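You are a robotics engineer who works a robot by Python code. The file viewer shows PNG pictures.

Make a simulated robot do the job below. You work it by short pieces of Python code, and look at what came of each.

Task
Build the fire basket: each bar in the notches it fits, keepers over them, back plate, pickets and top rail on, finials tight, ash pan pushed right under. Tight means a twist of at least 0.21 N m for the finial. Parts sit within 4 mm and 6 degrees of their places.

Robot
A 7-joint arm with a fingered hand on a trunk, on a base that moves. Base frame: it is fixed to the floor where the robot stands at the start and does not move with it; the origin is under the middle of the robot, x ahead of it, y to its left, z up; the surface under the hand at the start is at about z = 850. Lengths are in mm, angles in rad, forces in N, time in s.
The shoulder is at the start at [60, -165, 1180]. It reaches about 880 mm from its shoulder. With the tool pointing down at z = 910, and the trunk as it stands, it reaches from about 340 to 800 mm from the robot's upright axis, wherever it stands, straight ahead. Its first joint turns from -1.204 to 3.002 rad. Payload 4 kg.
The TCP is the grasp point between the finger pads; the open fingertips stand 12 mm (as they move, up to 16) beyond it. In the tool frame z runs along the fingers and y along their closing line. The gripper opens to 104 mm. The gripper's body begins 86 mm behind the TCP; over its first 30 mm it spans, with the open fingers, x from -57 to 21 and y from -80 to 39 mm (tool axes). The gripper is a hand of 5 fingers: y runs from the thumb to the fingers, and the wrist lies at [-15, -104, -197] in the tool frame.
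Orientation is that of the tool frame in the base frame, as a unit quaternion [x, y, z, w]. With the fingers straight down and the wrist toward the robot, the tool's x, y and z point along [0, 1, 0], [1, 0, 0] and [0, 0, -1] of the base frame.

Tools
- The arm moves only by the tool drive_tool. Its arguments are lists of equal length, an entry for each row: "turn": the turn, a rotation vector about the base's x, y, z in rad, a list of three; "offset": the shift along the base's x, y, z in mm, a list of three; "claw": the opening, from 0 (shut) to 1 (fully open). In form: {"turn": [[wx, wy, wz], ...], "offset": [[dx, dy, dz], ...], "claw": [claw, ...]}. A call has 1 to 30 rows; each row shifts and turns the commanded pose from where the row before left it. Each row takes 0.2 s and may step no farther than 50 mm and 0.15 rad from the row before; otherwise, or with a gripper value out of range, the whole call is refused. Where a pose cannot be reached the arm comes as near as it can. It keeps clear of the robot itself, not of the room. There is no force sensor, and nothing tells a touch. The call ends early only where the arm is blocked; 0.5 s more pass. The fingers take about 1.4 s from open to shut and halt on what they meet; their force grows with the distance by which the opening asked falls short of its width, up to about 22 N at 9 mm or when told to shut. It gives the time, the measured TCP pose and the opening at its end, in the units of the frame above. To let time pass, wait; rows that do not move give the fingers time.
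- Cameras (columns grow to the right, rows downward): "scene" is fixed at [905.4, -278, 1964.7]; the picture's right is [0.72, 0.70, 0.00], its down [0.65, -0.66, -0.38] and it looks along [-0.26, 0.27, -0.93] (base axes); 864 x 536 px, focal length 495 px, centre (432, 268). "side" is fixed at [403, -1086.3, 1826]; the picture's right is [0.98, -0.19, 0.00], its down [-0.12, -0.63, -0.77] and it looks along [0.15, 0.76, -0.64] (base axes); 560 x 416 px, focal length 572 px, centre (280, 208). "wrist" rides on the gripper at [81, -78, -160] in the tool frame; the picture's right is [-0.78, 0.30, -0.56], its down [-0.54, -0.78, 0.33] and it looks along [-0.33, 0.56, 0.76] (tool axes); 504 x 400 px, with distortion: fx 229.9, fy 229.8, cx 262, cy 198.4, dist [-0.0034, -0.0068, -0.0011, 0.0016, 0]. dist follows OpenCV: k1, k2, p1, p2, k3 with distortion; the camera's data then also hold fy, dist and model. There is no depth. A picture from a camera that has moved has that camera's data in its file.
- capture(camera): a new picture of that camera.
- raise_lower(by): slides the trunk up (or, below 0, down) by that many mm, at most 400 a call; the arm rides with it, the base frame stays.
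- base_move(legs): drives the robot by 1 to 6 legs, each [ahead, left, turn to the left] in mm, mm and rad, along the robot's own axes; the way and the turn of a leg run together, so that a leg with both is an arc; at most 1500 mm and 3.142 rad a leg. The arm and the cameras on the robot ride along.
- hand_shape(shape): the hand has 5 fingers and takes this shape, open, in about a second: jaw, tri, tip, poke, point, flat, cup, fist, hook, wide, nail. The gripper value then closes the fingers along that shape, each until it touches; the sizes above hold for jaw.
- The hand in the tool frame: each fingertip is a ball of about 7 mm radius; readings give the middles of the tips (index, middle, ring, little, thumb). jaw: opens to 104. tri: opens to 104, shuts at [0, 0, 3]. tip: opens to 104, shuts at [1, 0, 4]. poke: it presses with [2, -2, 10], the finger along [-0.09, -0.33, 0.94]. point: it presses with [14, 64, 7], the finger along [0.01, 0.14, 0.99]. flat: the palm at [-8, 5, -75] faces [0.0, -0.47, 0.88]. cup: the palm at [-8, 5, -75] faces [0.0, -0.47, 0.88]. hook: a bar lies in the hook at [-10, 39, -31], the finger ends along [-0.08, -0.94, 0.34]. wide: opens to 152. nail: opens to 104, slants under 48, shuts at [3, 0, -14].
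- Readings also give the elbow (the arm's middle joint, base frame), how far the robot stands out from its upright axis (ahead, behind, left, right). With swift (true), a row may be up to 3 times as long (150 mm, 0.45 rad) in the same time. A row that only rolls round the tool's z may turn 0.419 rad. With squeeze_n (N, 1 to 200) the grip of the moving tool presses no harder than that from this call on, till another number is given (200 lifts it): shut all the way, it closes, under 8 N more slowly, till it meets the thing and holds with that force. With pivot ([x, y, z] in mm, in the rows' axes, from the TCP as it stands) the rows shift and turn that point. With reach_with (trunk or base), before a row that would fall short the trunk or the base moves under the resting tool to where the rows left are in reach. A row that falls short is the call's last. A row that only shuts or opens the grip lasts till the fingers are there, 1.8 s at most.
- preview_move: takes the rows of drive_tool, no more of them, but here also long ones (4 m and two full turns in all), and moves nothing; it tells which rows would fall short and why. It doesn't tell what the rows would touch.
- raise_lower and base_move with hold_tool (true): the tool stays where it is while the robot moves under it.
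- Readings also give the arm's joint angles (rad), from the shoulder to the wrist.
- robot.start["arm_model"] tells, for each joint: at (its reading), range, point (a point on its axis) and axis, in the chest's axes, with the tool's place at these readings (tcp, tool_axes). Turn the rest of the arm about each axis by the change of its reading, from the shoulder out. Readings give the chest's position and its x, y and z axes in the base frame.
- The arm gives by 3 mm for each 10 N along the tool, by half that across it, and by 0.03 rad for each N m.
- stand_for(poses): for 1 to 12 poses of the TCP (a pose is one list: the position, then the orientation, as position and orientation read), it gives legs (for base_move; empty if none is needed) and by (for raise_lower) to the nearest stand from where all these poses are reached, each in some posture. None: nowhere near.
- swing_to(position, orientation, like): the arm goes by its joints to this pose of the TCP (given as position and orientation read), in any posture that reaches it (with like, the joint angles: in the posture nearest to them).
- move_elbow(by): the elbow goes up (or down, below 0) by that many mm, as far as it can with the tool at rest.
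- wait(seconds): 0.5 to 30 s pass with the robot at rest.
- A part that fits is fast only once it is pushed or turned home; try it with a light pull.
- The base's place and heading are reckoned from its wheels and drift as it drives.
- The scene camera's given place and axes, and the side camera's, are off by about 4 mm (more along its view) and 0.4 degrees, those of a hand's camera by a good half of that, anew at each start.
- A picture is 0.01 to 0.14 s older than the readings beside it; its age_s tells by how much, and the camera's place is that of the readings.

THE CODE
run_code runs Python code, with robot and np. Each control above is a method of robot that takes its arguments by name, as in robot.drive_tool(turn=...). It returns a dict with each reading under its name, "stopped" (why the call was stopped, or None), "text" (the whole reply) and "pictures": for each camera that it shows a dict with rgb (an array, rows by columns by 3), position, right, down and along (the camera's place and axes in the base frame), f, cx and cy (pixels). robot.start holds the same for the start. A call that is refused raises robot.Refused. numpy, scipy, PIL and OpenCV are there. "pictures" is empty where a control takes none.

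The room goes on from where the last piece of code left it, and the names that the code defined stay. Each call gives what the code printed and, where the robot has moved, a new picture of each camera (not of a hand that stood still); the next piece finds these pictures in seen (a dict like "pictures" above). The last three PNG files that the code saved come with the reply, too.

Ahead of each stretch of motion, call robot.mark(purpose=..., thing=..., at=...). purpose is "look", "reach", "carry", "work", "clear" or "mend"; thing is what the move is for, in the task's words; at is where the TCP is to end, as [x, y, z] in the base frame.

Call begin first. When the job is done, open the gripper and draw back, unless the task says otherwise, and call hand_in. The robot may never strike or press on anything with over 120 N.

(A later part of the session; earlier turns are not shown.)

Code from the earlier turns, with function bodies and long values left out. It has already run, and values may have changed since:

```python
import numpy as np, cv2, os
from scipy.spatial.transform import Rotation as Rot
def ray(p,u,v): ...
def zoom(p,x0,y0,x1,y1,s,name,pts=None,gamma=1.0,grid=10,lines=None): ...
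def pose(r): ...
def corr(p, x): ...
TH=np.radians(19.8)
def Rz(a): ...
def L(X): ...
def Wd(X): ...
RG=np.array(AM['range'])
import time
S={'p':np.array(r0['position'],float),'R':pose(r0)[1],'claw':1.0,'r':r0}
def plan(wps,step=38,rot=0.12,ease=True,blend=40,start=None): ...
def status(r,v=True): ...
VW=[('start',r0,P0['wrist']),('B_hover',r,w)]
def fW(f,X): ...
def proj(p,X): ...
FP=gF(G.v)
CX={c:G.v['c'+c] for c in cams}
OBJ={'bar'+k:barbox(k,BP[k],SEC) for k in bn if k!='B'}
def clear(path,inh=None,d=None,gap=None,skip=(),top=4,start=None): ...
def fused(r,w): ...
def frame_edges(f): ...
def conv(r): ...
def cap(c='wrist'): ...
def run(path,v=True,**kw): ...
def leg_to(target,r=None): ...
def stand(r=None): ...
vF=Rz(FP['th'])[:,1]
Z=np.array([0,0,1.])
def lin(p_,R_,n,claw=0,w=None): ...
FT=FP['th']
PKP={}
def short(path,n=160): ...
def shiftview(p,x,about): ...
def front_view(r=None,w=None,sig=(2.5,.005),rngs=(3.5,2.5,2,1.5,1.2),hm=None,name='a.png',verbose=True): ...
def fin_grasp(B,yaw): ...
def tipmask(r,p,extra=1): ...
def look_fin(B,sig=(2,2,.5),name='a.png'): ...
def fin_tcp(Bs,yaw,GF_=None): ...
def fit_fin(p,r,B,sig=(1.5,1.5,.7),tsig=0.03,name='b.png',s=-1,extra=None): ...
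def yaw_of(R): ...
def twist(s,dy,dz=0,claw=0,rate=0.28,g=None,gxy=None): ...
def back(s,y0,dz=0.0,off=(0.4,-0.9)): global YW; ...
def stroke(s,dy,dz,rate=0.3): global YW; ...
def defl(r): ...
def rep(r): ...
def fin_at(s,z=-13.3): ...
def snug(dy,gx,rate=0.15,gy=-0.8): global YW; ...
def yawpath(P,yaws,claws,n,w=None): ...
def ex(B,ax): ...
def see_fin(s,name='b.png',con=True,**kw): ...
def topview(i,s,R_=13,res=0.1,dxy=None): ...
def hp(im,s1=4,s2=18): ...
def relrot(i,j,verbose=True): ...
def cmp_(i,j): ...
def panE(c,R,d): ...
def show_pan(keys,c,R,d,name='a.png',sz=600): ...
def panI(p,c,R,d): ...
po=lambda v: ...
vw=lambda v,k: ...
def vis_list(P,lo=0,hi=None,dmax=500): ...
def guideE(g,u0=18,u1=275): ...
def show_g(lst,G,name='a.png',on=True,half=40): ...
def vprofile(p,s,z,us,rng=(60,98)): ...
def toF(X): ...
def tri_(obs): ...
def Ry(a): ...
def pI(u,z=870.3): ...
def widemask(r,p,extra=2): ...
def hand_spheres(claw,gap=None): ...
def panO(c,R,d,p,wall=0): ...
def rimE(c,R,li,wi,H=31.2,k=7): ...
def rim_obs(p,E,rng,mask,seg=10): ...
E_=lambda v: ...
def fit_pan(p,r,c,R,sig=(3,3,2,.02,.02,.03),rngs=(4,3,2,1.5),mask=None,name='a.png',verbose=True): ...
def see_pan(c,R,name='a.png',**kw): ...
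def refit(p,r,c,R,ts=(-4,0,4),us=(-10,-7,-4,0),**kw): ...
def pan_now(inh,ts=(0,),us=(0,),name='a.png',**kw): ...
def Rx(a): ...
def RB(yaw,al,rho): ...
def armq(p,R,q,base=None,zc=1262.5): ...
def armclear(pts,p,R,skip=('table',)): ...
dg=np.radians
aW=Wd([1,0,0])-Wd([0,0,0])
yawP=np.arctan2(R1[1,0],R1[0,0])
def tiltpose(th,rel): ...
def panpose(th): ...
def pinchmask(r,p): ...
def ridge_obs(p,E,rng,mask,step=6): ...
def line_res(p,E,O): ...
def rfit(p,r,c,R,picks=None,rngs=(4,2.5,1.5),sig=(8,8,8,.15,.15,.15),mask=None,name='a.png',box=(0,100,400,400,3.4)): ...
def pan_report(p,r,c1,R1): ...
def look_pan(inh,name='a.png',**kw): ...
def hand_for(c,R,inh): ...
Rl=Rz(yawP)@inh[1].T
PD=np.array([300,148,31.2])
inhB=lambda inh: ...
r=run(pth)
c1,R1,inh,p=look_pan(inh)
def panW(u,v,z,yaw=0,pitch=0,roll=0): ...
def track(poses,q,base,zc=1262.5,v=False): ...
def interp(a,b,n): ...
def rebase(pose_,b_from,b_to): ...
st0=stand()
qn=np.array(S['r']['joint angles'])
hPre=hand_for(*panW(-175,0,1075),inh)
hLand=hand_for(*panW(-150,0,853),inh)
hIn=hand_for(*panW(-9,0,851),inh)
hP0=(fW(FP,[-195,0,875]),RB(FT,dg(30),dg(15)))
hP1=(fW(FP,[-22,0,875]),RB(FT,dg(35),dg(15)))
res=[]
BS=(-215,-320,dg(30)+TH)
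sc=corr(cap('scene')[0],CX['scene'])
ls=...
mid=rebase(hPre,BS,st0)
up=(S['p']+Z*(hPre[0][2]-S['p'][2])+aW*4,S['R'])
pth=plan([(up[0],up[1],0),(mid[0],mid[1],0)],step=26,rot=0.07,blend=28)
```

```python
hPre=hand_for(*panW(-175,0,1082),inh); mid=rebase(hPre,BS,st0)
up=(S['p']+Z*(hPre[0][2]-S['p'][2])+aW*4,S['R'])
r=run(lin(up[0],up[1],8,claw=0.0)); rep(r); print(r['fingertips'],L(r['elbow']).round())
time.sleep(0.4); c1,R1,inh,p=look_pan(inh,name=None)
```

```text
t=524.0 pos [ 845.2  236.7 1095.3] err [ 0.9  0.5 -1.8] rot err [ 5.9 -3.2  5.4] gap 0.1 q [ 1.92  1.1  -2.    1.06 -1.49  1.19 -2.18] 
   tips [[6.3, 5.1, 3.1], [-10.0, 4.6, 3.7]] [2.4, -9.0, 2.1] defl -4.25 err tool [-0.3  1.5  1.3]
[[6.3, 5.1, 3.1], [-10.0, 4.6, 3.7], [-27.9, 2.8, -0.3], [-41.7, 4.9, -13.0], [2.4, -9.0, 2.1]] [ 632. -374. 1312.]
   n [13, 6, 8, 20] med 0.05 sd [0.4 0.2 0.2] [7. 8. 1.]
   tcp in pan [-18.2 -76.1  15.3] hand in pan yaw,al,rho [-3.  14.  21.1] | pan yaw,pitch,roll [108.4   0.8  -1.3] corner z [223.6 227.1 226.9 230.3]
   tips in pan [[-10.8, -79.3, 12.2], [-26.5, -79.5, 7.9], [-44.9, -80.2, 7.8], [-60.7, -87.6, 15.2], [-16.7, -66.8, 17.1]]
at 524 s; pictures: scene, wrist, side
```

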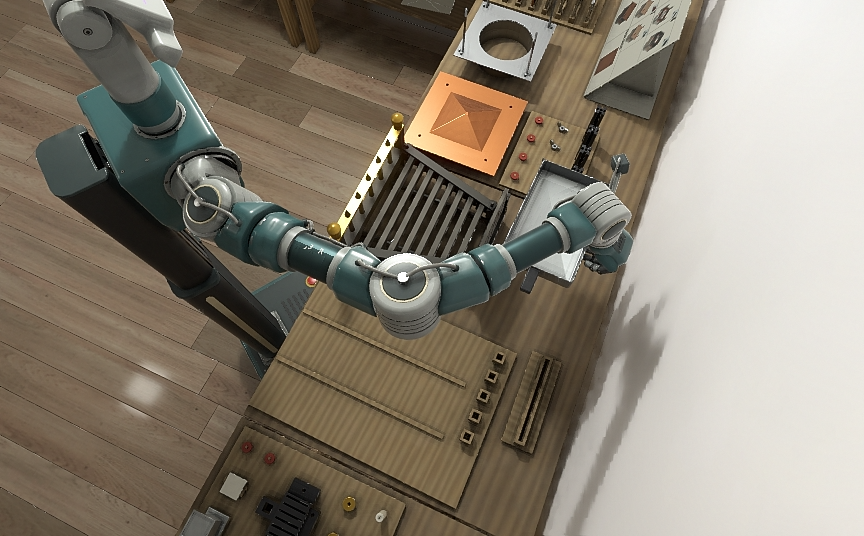

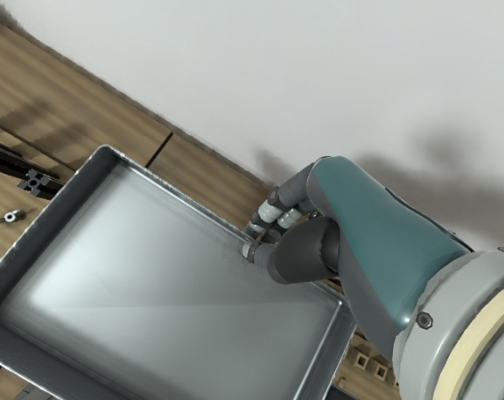

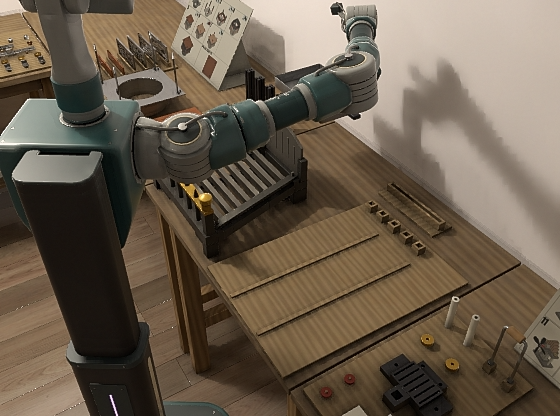

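```python
hPre=hand_for(*panW(-175,0,1082),inh); mid=rebase(hPre,BS,st0)
n=20; w_=np.ones(n); w_[:3]=[0.3,0.6,0.85]; w_[-3:]=[0.8,0.5,0.2]; ts=list(np.cumsum(w_)/w_.sum())
pth=lin(mid[0],mid[1],n,claw=0.0,w=ts); print(short(pth)); 
if clear(pth,inhB(inh),PD,gap=2,skip=('pan',),top=4)>25:
    r=run(pth); rep(r); print(r['fingertips'],L(r['elbow']).round())
    time.sleep(0.4); c1,R1,inh,p=look_pan(inh,name='a.png')
```

```text
None
clear: held-pplate 38.2@2, hand-pplate 40.0@7, held-pfinL 48.6@13, hand-wall 53.2@0 of 20
t=529.0 pos [ 361.2  163.6 1096.8] err [-0.6  1.1 -0.5] rot err [-10.4  -1.8   4.8] gap 0.1 q [ 1.99  0.45 -1.87  2.06 -1.39  1.67  0.44] 
   tips [[6.3, 5.1, 3.1], [-10.0, 4.6, 3.7]] [0.7, -8.0, 3.4] defl -2.55 err tool [ 0.4 -0.9  0.9]
[[6.3, 5.1, 3.1], [-10.0, 4.6, 3.7], [-27.5, 3.8, -0.1], [-41.7, 4.9, -13.0], [0.7, -8.0, 3.4]] [ 559. -178. 1384.]
   n [14, 6, 8, 20] med 0.06 sd [0.4 0.2 0.1] [6. 8. 1.]
   tcp in pan [-17.5 -76.1  14.9] hand in pan yaw,al,rho [-3.2 14.1 21.6] | pan yaw,pitch,roll [48.3  0.4 -0.9] corner z [227.7 230.  229.3 231.6]
   tips in pan [[-10.1, -79.3, 11.8], [-25.8, -79.5, 7.5], [-43.7, -81.2, 6.9], [-59.9, -87.9, 14.7], [-17.3, -67.4, 14.9]]
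at 529 s; pictures: scene, wrist, side, a.png
```

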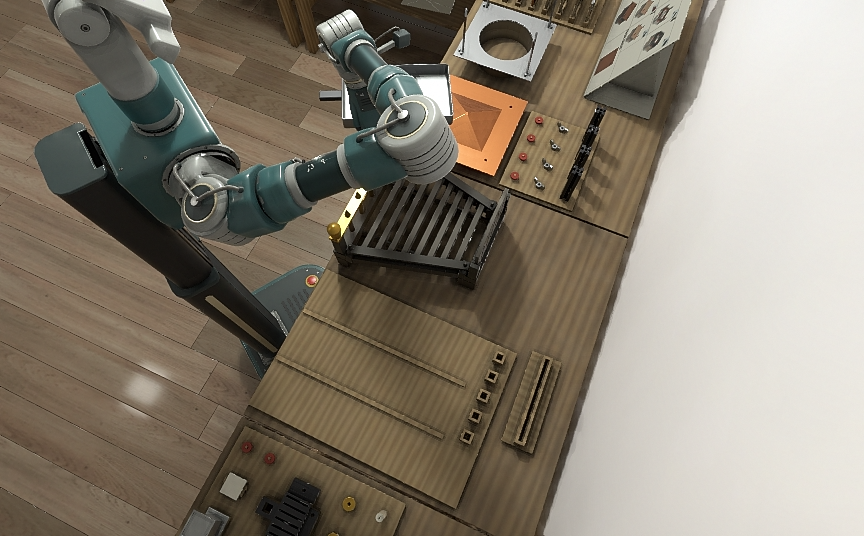

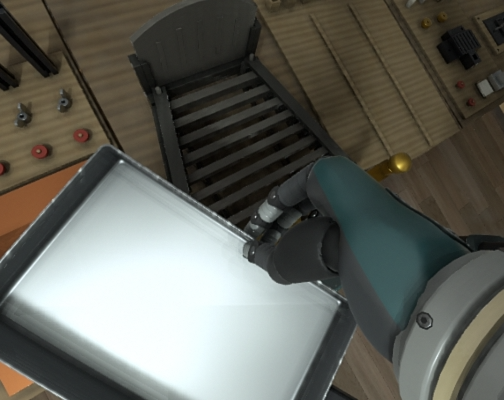

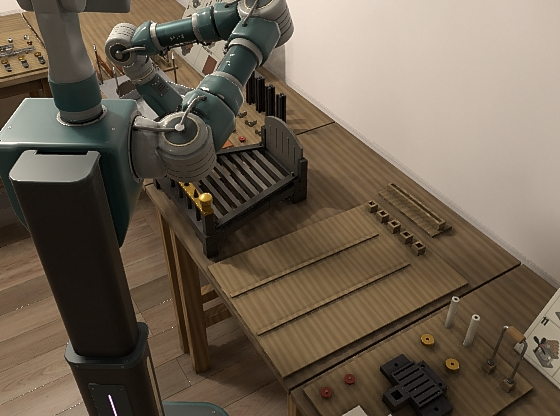

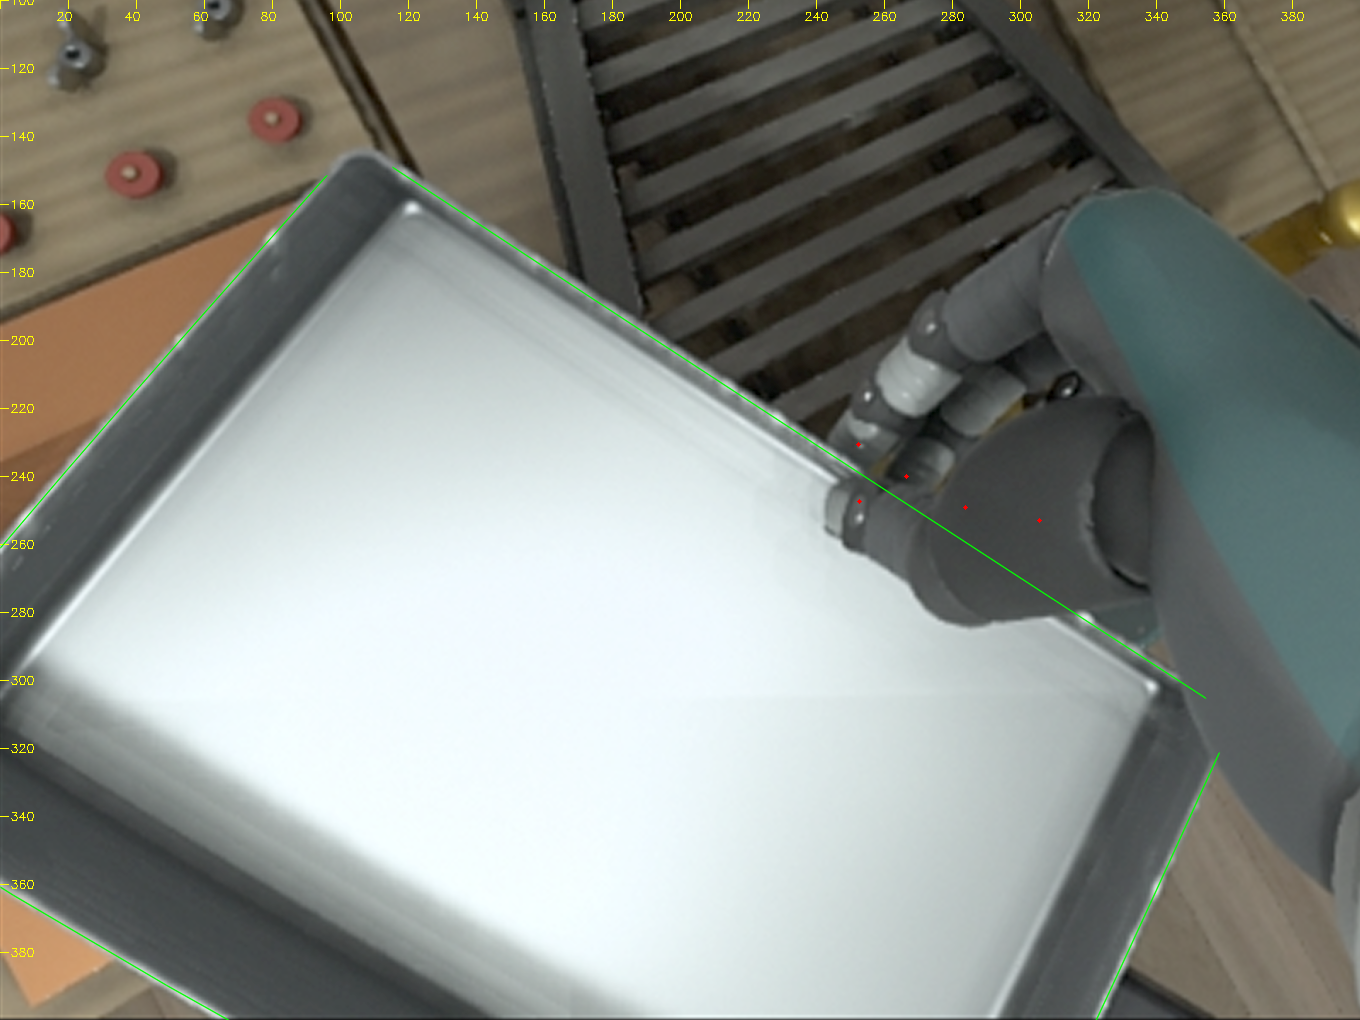

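```python
lg=leg_to(BS); print(lg)
r=conv(robot.base_move(legs=[lg])); S['p'],S['R']=pose(r); status(r); print(stand(),r['fingertips'],r['stopped'])
time.sleep(0.4); c1,R1,inh,p=look_pan(inh,name=None); print('pan in frame',toF(c1).round(1),np.degrees(FT))
zoom(p,0,0,504,400,2.8,'a.png',gamma=0.6,grid=20,lines=[x for x in list(frame_edges(FP)[0]) if min((x-p['position'])@p['along'])>30])
```

```text
[-250.46099020732956, 236.69557807113478, -0.48421254324406127]
t=531.7 pos [ 225.8  -72.3 1097.4] err [0. 0. 0.] rot err [0. 0. 0.] gap 0.1 q [ 1.99  0.45 -1.87  2.06 -1.39  1.67  0.45] 
(np.float64(-215.5188737586356), np.float64(-318.1592930600352), np.float64(0.8523865107372374)) [[6.3, 5.1, 3.1], [-10.0, 4.6, 3.7], [-27.1, 1.9, -0.8], [-41.7, 4.9, -13.0], [0.7, -8.0, 3.4]] None
   n [14, 6, 8, 20] med 0.05 sd [0.4 0.2 0.2] [6. 8. 1.]
   tcp in pan [-17.9 -76.2  15.2] hand in pan yaw,al,rho [-3.4 14.9 21.2] | pan yaw,pitch,roll [19.3  0.9 -0.4] corner z [227.6 228.6 231.2 232.2]
   tips in pan [[-10.4, -79.4, 12.3], [-26.1, -79.7, 7.7], [-44.0, -79.8, 8.3], [-60.3, -88.0, 14.5], [-17.7, -67.5, 15.2]]
pan in frame [-171.8   -7.2 1080.2] 20.723305600095284
at 532 s; pictures: scene, wrist, side, a.png
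```

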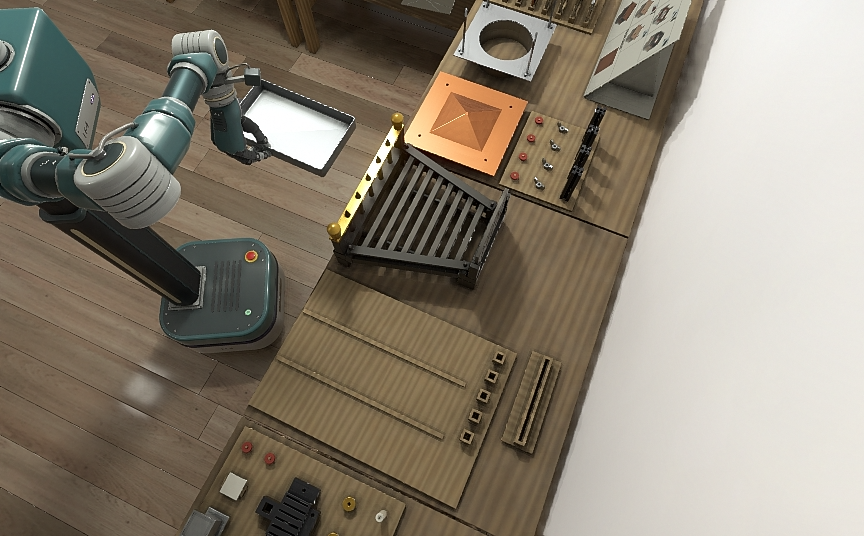

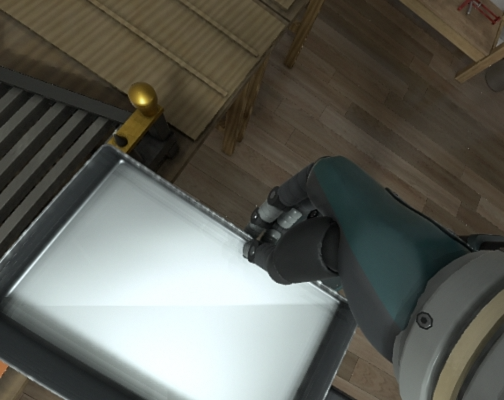

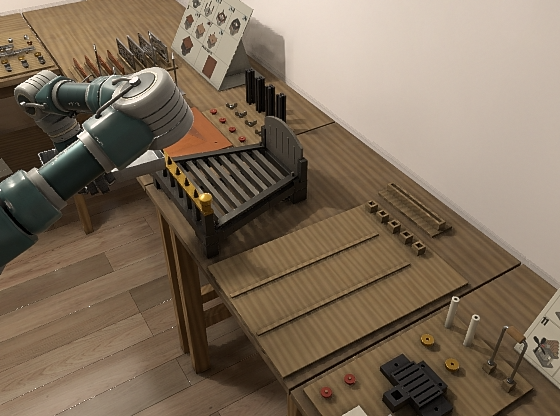

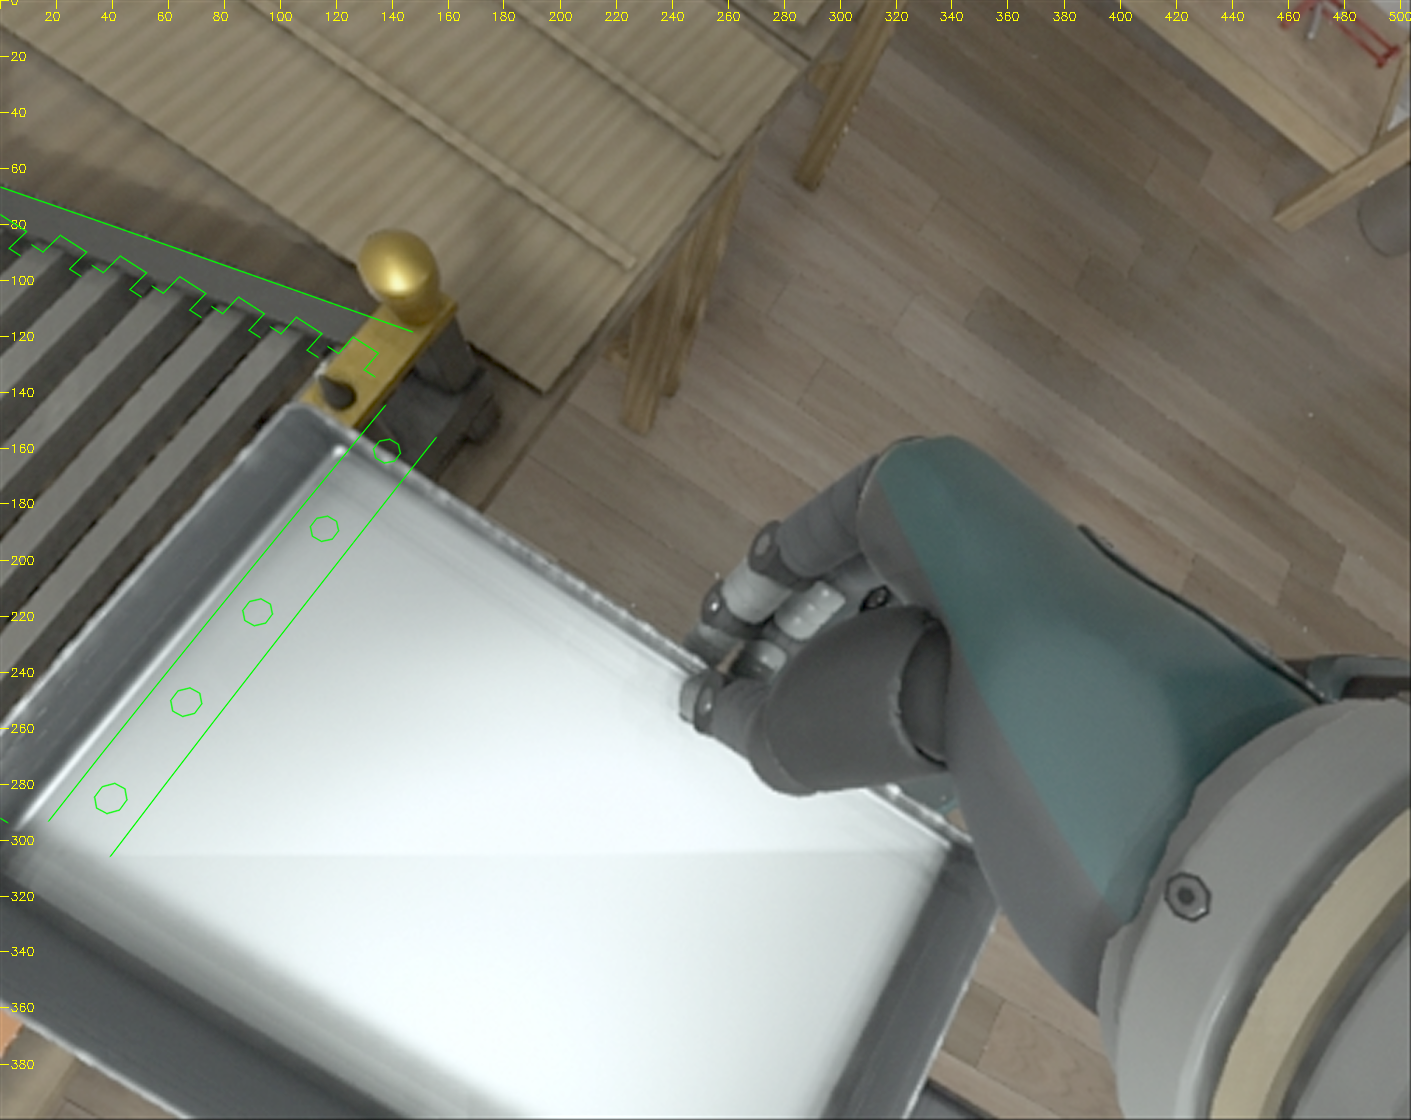

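```python
def panmask(r,p,c,R,extra=3):
    m=pinchmask(r,p)
    X=np.array([[s*120.5,t*74.5,z] for s in(1,-1) for t in np.linspace(-1,1,7) for z in (0,31.5)]+[[s*120.5,t*74.5,z] for t in(1,-1) for s in np.linspace(-1,1,9) for z in (0,31.5)])@R.T+c
    q=proj(p,X); mm=np.zeros(m.shape,np.uint8); cv2.fillConvexPoly(mm,cv2.convexHull(np.round(q).astype(np.int32)),1)
    return cv2.dilate((m|(mm>0)).astype(np.uint8),np.ones((2*extra+1,)*2,np.uint8))>0
r=S['r']; w=VW[-1][2]; hm=panmask(r,p,c1,R1)
pv,p0,p1,dth=front_view(r,w,sig=(5,.01),rngs=(4,3,2.5,2,1.5,1.2),hm=hm)
```

```text
n [1, 0, 24, 12] rms [0.3, 0.4, 0.4] view [-0.04  0.02  0.16] [-0.6  0.9 -0.3] odo [0.2499 0.0709 0.0005] rail [-2.463e-01  0.000e+00 -1.000e-04]
true-read [ 0.05  0.   -0.13] [-0.4  1.1  0.6]
at 532 s; pictures: a.png
```

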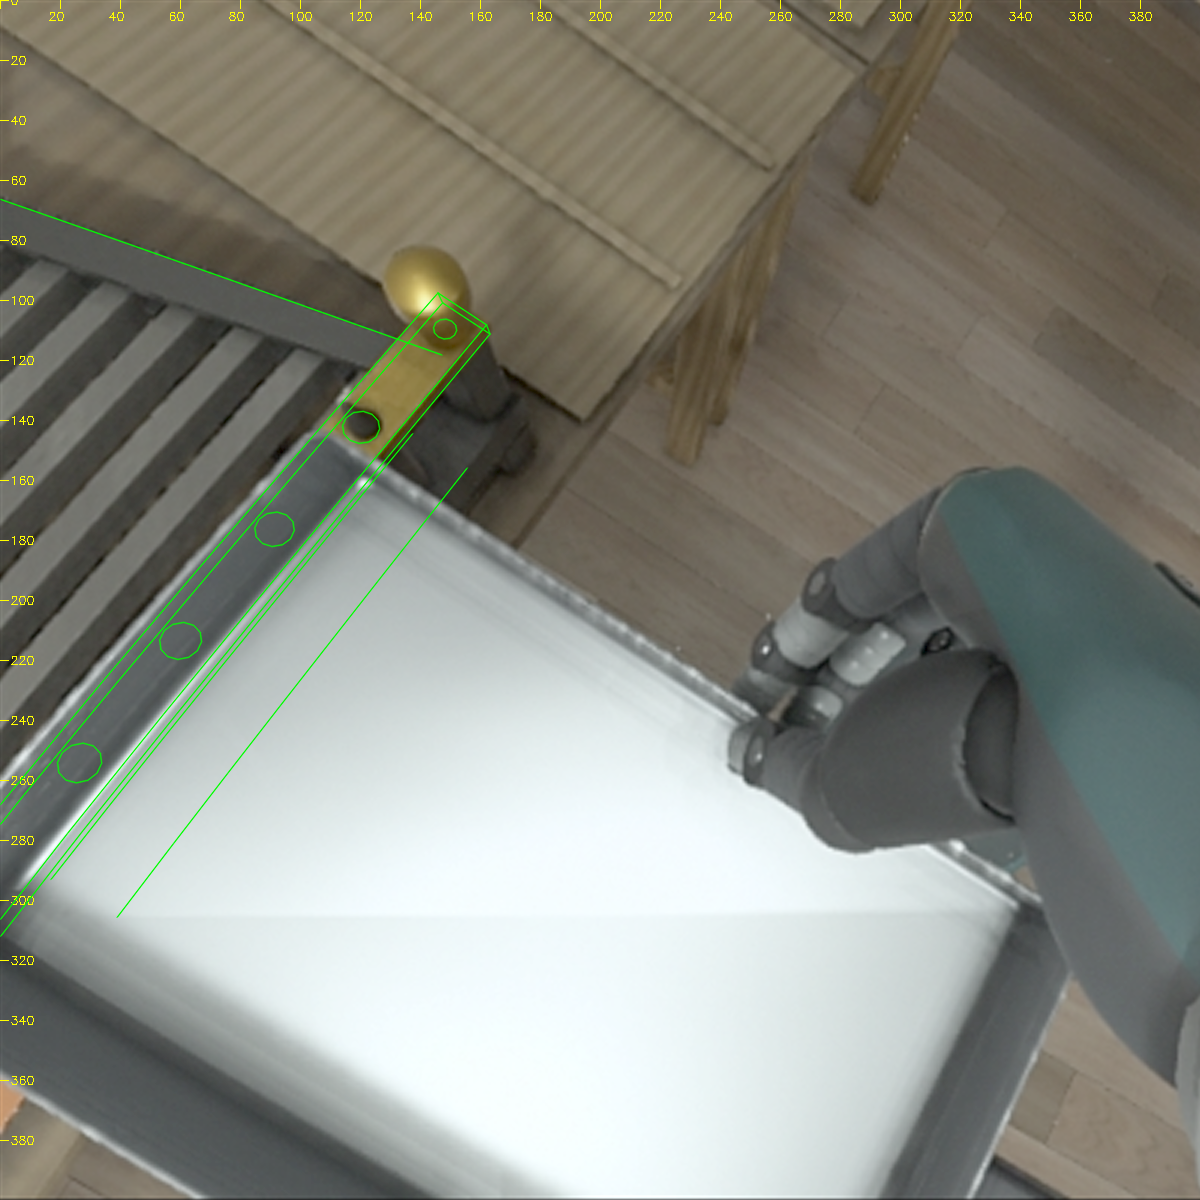

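```python
hA=hand_for(*panW(-170,0,930),inh); hB=hand_for(*panW(-152,0,859),inh)
pth=plan([(hA[0],hA[1],0),(hB[0],hB[1],0)],step=24,rot=0.05,blend=50)
# softer start and stop
n=13; ts=[(1-np.cos(np.pi*(k+1)/n))/2 for k in range(n)]; P0=S['p'].copy(); rv=Rot.from_matrix(hB[1]@S['R'].T).as_rotvec()
pth=[((1-t)**2*P0+2*t*(1-t)*hA[0]+t*t*hB[0],Rot.from_rotvec(rv*min(1,t*1.3)).as_matrix()@S['R'],0.0) for t in ts]
print(short(pth),[round(float(np.linalg.norm(a[0]-b[0]))) for a,b in zip(pth,pth[1:])])
OBJ['wall']; clear(pth,inhB(inh),PD,gap=2,skip=('pan',),top=5)
hI=hand_for(*panW(-9,0,851),inh); print('at the end of the slide:'); clear([(hI[0],hI[1],0)],gap=2,skip=('pan','table'),top=6,start=dict(p=hB[0],R=hB[1],claw=0))
```

```text
None [13, 20, 25, 28, 28, 27, 24, 20, 16, 11, 6, 2]
clear: held-table 9.0@12, held-beam 12.3@11, held-ppk@52 22.0@12, held-ppk@0 22.0@12, held-ppk@-52 22.0@12 of 13
at the end of the slide:
clear: hand-beam 1.8@0, hand-ppk@-104 13.3@0, hand-postR 13.9@0, hand-prail 19.0@0, hand-ppkt@-52 21.6@0, hand-ppk@-52 21.6@0 of 1
at 532 s; pictures: scene, wrist, side
```

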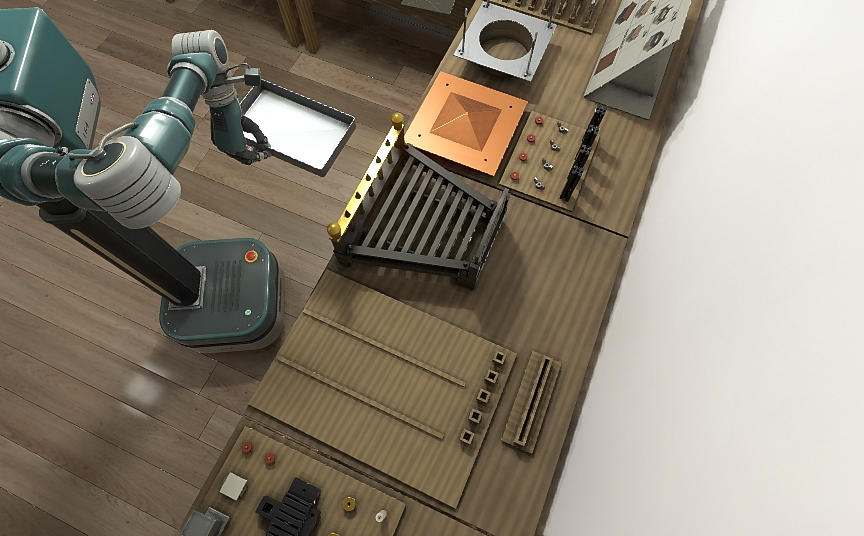

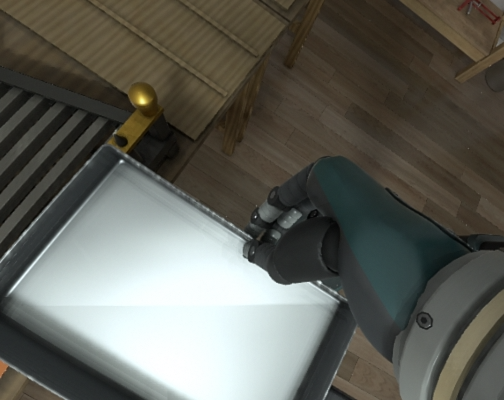

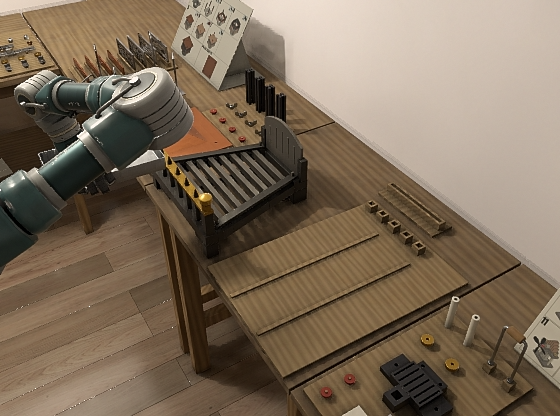

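```python
r=run(pth); rep(r); print(r['fingertips'],L(r['elbow']).round())
time.sleep(0.5); c1,R1,inh,p=look_pan(inh,name=None); print('pan in frame',toF(c1).round(1),np.degrees(FT))
w=VW[-1][2]; hm=panmask(r,p,c1,R1)
pv,p0,p1,dth=front_view(r,w,sig=(1.5,.004),hm=hm)
zoom(pv,0,0,330,400,3.6,'b.png',gamma=0.5,grid=20)
```

```text
t=535.2 pos [242.3 -58.3 876.3] err [-0.2  0.6  2.1] rot err [-1.4  2.4  0.1] gap 0.1 q [ 1.59  0.34 -2.15  1.88 -1.86  1.39  0.52] 
   tips [[6.3, 5.1, 3.1], [-10.0, 4.6, 3.7]] [0.7, -8.0, 3.4] defl -2.55 err tool [ 0.5 -1.3 -1.6]
[[6.3, 5.1, 3.1], [-10.0, 4.6, 3.7], [-27.1, 1.9, -0.8], [-41.7, 4.9, -13.0], [0.7, -8.0, 3.4]] [ 246. -362. 1257.]
   n [14, 7, 8, 20] med 0.07 sd [0.4 0.2 0.2] [6. 8. 1.]
   tcp in pan [-18.1 -76.1  15.4] hand in pan yaw,al,rho [-3.6 15.1 21.2] | pan yaw,pitch,roll [20.5  0.4  0. ] corner z [ 8.7  8.6 10.2 10.1]
   tips in pan [[-10.5, -79.2, 12.5], [-26.2, -79.5, 7.9], [-44.1, -79.8, 8.4], [-60.4, -88.0, 14.5], [-17.9, -67.4, 15.3]]
pan in frame [-1.523e+02  1.000e-01  8.597e+02] 20.723305600095284
Traceback (most recent call last):
  File "code328", line 5, in <module>
    pv,p0,p1,dth=front_view(r,w,sig=(1.5,.004),hm=hm)
                 ~~~~~~~~~~^^^^^^^^^^^^^^^^^^^^^^^^^^
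  File "code223", line 16, in front_view
    for s in (1,-1): m0=polymask(p,np.r_[circ(fW(FP,[0,s*SV,992]),15 if s in FDONE else 4.5)[:,0],circ(fW(FP,[0,s*SV,1033 if s in FDONE else 1006]),15 if s in FDONE else 4.5)[:,0]],m0,1)
                        ~~~~~~~~^^^^^^^^^^^^^^^^^^^^^^^^^^^^^^^^^^^^^^^^^^^^^^^^^^^^^^^^^^^^^^^^^^^^^^^^^^^^^^^^^^^^^^^^^^^^^^^^^^^^^^^^^^^^^^^^^^^^^^^^^^^^^^^^^^^^^^^^^^^^^^^^^^^^^^^^^^
  File "code20", line 21, in polymask
    h=cv2.convexHull(proj(p,V).round().astype(np.int32)); mm=np.zeros(m.shape,np.uint8); cv2.fillConvexPoly(mm,h,1)
                                                                                         ~~~~~~~~~~~~~~~~~~^^^^^^^^
cv2.error: OpenCV(4.12.0) /io/opencv/modules/imgproc/src/drawing.cpp:2404: error: (-215:Assertion failed) points.checkVector(2, CV_32S) >= 0 in function 'fillConvexPoly'
at 535 s; pictures: scene, wrist, side
```

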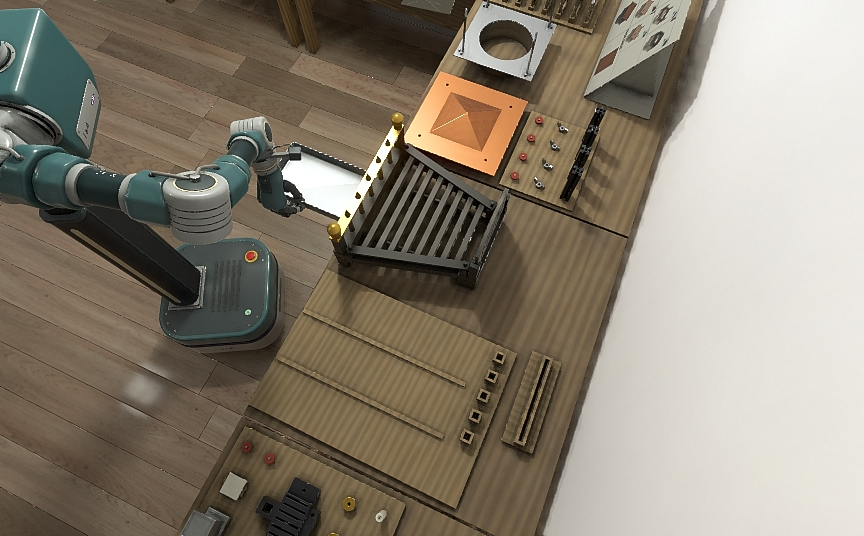

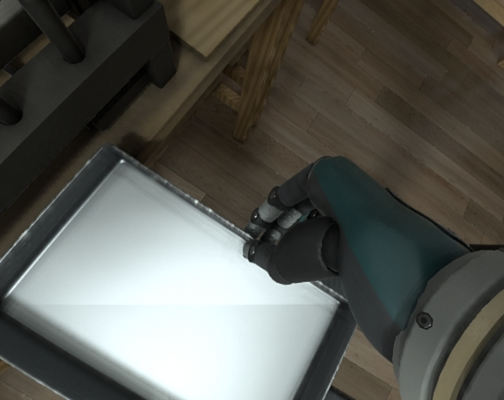

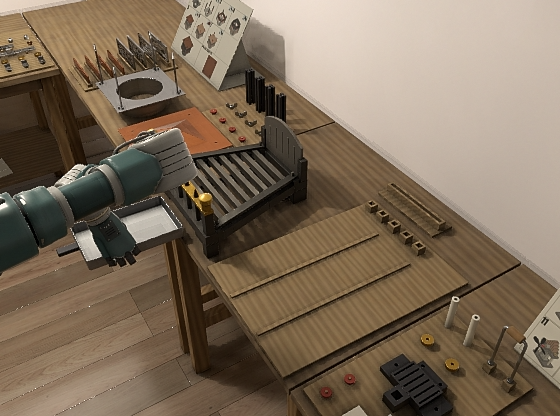

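```python
def avg_cap(n=8):
    ws=[cap()[0] for _ in range(n)]; w=fused(S['r'],ws[0]); w['rgb']=np.mean([x['rgb'].astype(float) for x in ws],0).round().astype(np.uint8); return w
w=avg_cap(); p=corr(w,CX['wrist'])
F_=lambda *a:fW(FP,list(a))
ls=[(F_(-16,-170,920.8),F_(-16,60,920.8)),(F_(16,-170,920.8),F_(16,40,920.8)),(F_(-16,-170,897),F_(-16,60,897)),(F_(-38,-170,850.3),F_(-38,-60,850.3))]
for s_ in (-1,):
    for v_ in (76,82):
        ls+=[(F_(-3.5,s_*v_,850.3),F_(-3.5,s_*v_,867.3)),(F_(-3.5,s_*v_,867.3),F_(40,s_*v_,867.3))]
for A_,a_ in PKP.values():
    for dv in (-5,5):
        if toF(A_)[1]<10: ls.append((np.r_[A_[:2],921]+vF*dv,np.r_[A_[:2],960]+vF*dv))
q=dict(p); q['rgb']=np.clip(p['rgb'].astype(float)*3.0,0,255).astype(np.uint8)
zoom(q,0,0,260,260,5,'a.png',gamma=0.8,grid=20,lines=ls)
zoom(q,0,0,260,260,5,'b.png',gamma=0.8,grid=20)
print({k:toF(v[0]).round(2) for k,v in PKP.items()})
```

```text
{104: array([ -0.  , 104.  , 894.78]), 52: array([ -0.  ,  52.  , 894.78]), 0: array([  0.  ,   0.  , 894.78]), -52: array([  0.  , -52.  , 894.78]), -104: array([   0.  , -104.  ,  894.78])}
at 535 s; pictures: a.png, b.png
```

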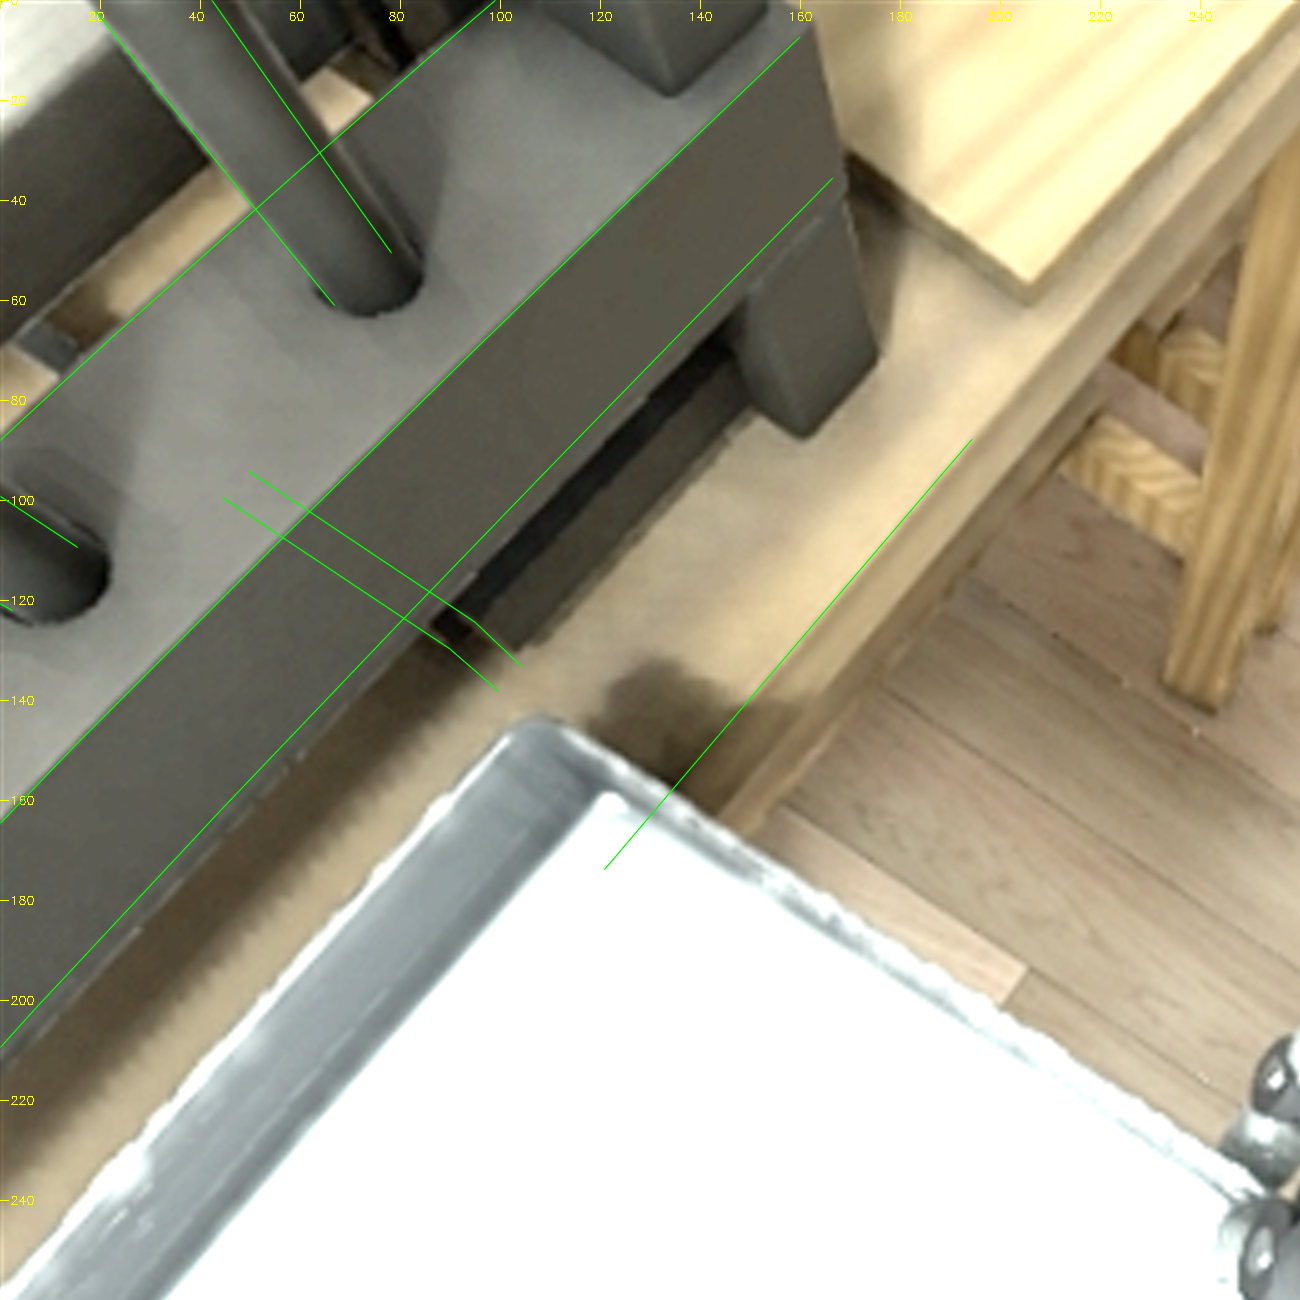

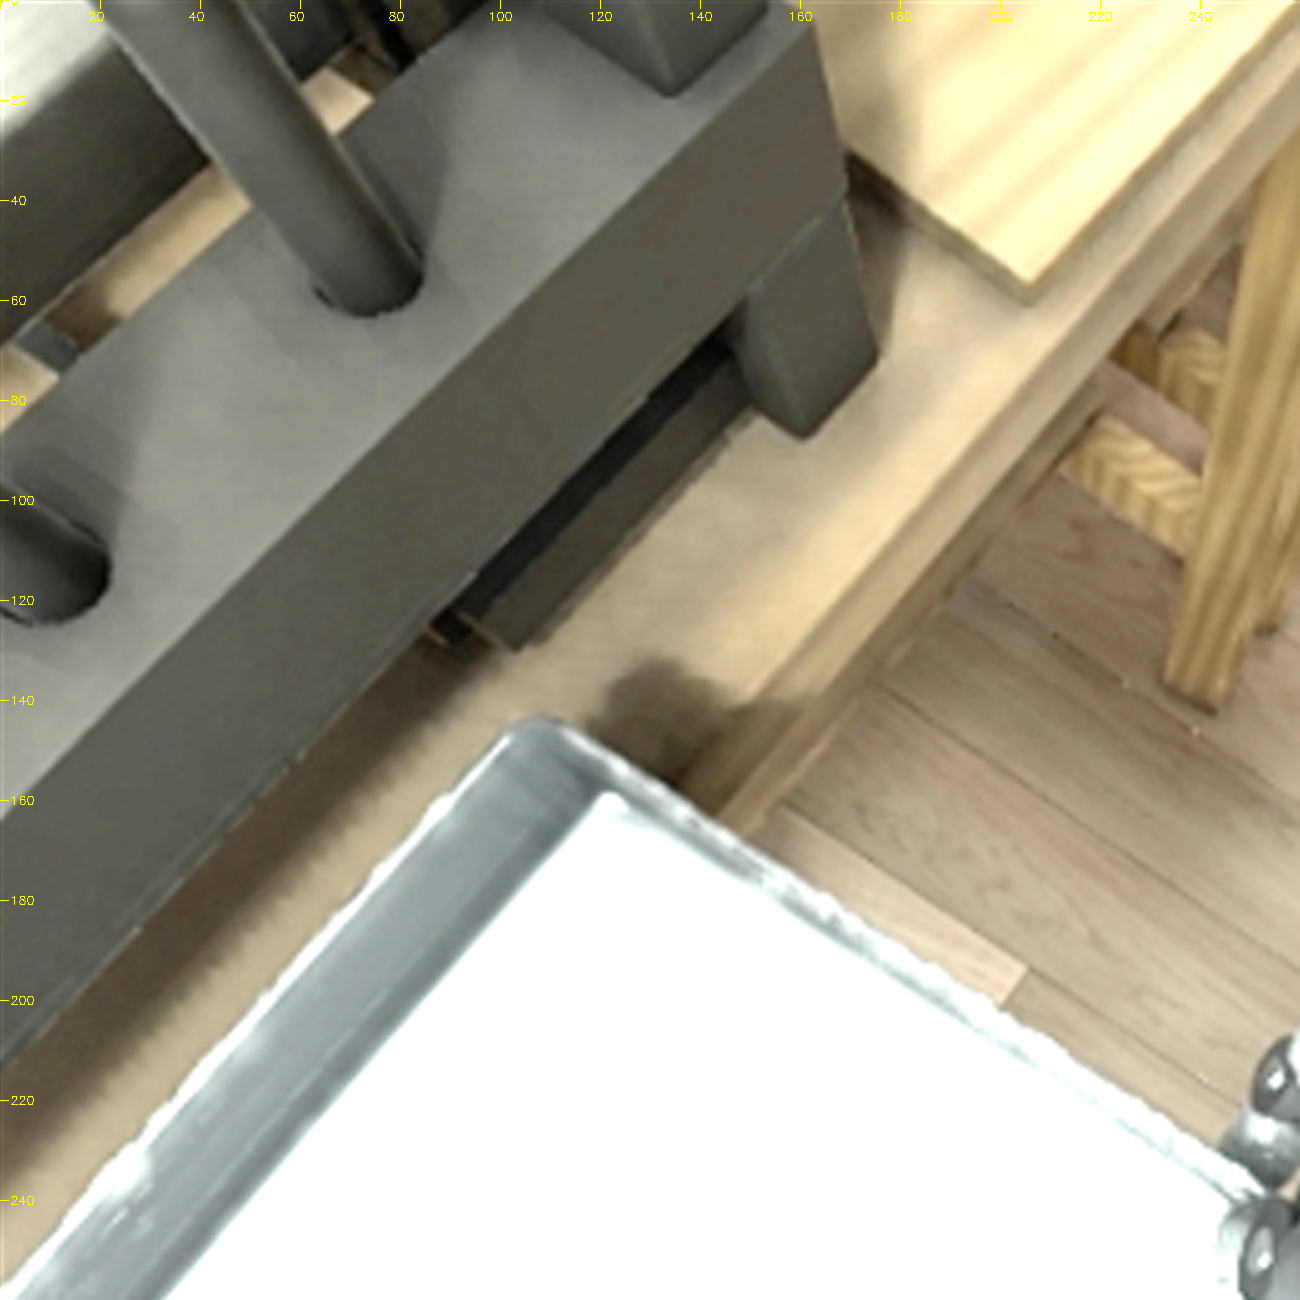

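```python
def hitz(px,z):
    o,d=ray(p,px[0]/5,px[1]/5); return toF(o+d*(z-o[2])/d[2]).round(1)
def hitu(px,u):
    o,d=ray(p,px[0]/5,px[1]/5); of=toF(o); df=toF(o+d)-of; return (of+df*(u-of[0])/df[0]).round(1)
print('guide top edges',hitz((18,342),867.3),hitz((58,371),867.3),hitz((45,318),867.3),hitz((80,345),867.3))
print('guide front',hitz((445,642),850.3),hitz((428,628),850.3),hitz((470,622),850.3),'cross',hitz((515,651),850.3),hitz((750,420),850.3))
print('leg',hitz((803,438),850.3),hitz((878,357),850.3),'post',hitz((670,96),920.8),'beam low',hitu((140,930),-16),hitu((300,756),-16),hitu((470,578),-16),hitu((640,400),-16))
print('table edge',hitz((770,670),850.3),hitz((1000,415),850.3))
# picket silhouettes: signed distance of the rays from the picket's axis
o=toF(p['position']); print('cam',o.round(1))
for v_,pxs in ((-104,[(245,198),(180,110),(315,285),(328,125),(400,222),(270,42)]),(-52,[(30,497),(90,535),(5,615)])):
    for px in pxs:
        oo,d=ray(p,px[0]/5,px[1]/5); df=(toF(oo+d)-o)[:2]; df/=np.linalg.norm(df); print(v_,px,round(float(np.cross(df,np.array([0,v_])-o[:2])),2),end='; ')
    print()
zoom(q,0,30,130,150,10,'a.png',gamma=0.7,grid=10,lines=list(guideE([76,6,0,17,0],u0=8,u1=70)))
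```

```text
guide top edges [ 81.9 -78.3 867.3] [ 73.8 -78.1 867.3] [ 81.9 -84.1 867.3] [ 74.5 -83.6 867.3]
guide front [  9.2 -78.  850.3] [ 13.1 -78.4 850.3] [  8.4 -83.5 850.3] cross [ -0.9 -83.6 850.3] [  -3.7 -146.3  850.3]
leg [ -13.4 -149.5  850.3] [ -13.6 -173.   850.3] post [  -9.7 -150.5  920.8] beam low [-16.  -19.6 892.6] [-16.  -49.8 893. ] [-16.  -83.9 892.9] [ -16.  -121.5  893.1]
table edge [ -37.5 -107.2  850.3] [ -39.2 -178.   850.3]
cam [-139.2  -58.3 1069.2]
-104 (245, 198) -4.91; -104 (180, 110) -4.38; -104 (315, 285) -5.04; -104 (328, 125) 7.22; -104 (400, 222) 7.74; -104 (270, 42) 7.1; 
-52 (30, 497) 6.7; -52 (90, 535) 6.95; -52 (5, 615) -5.85;
at 535 s; pictures: a.png
```

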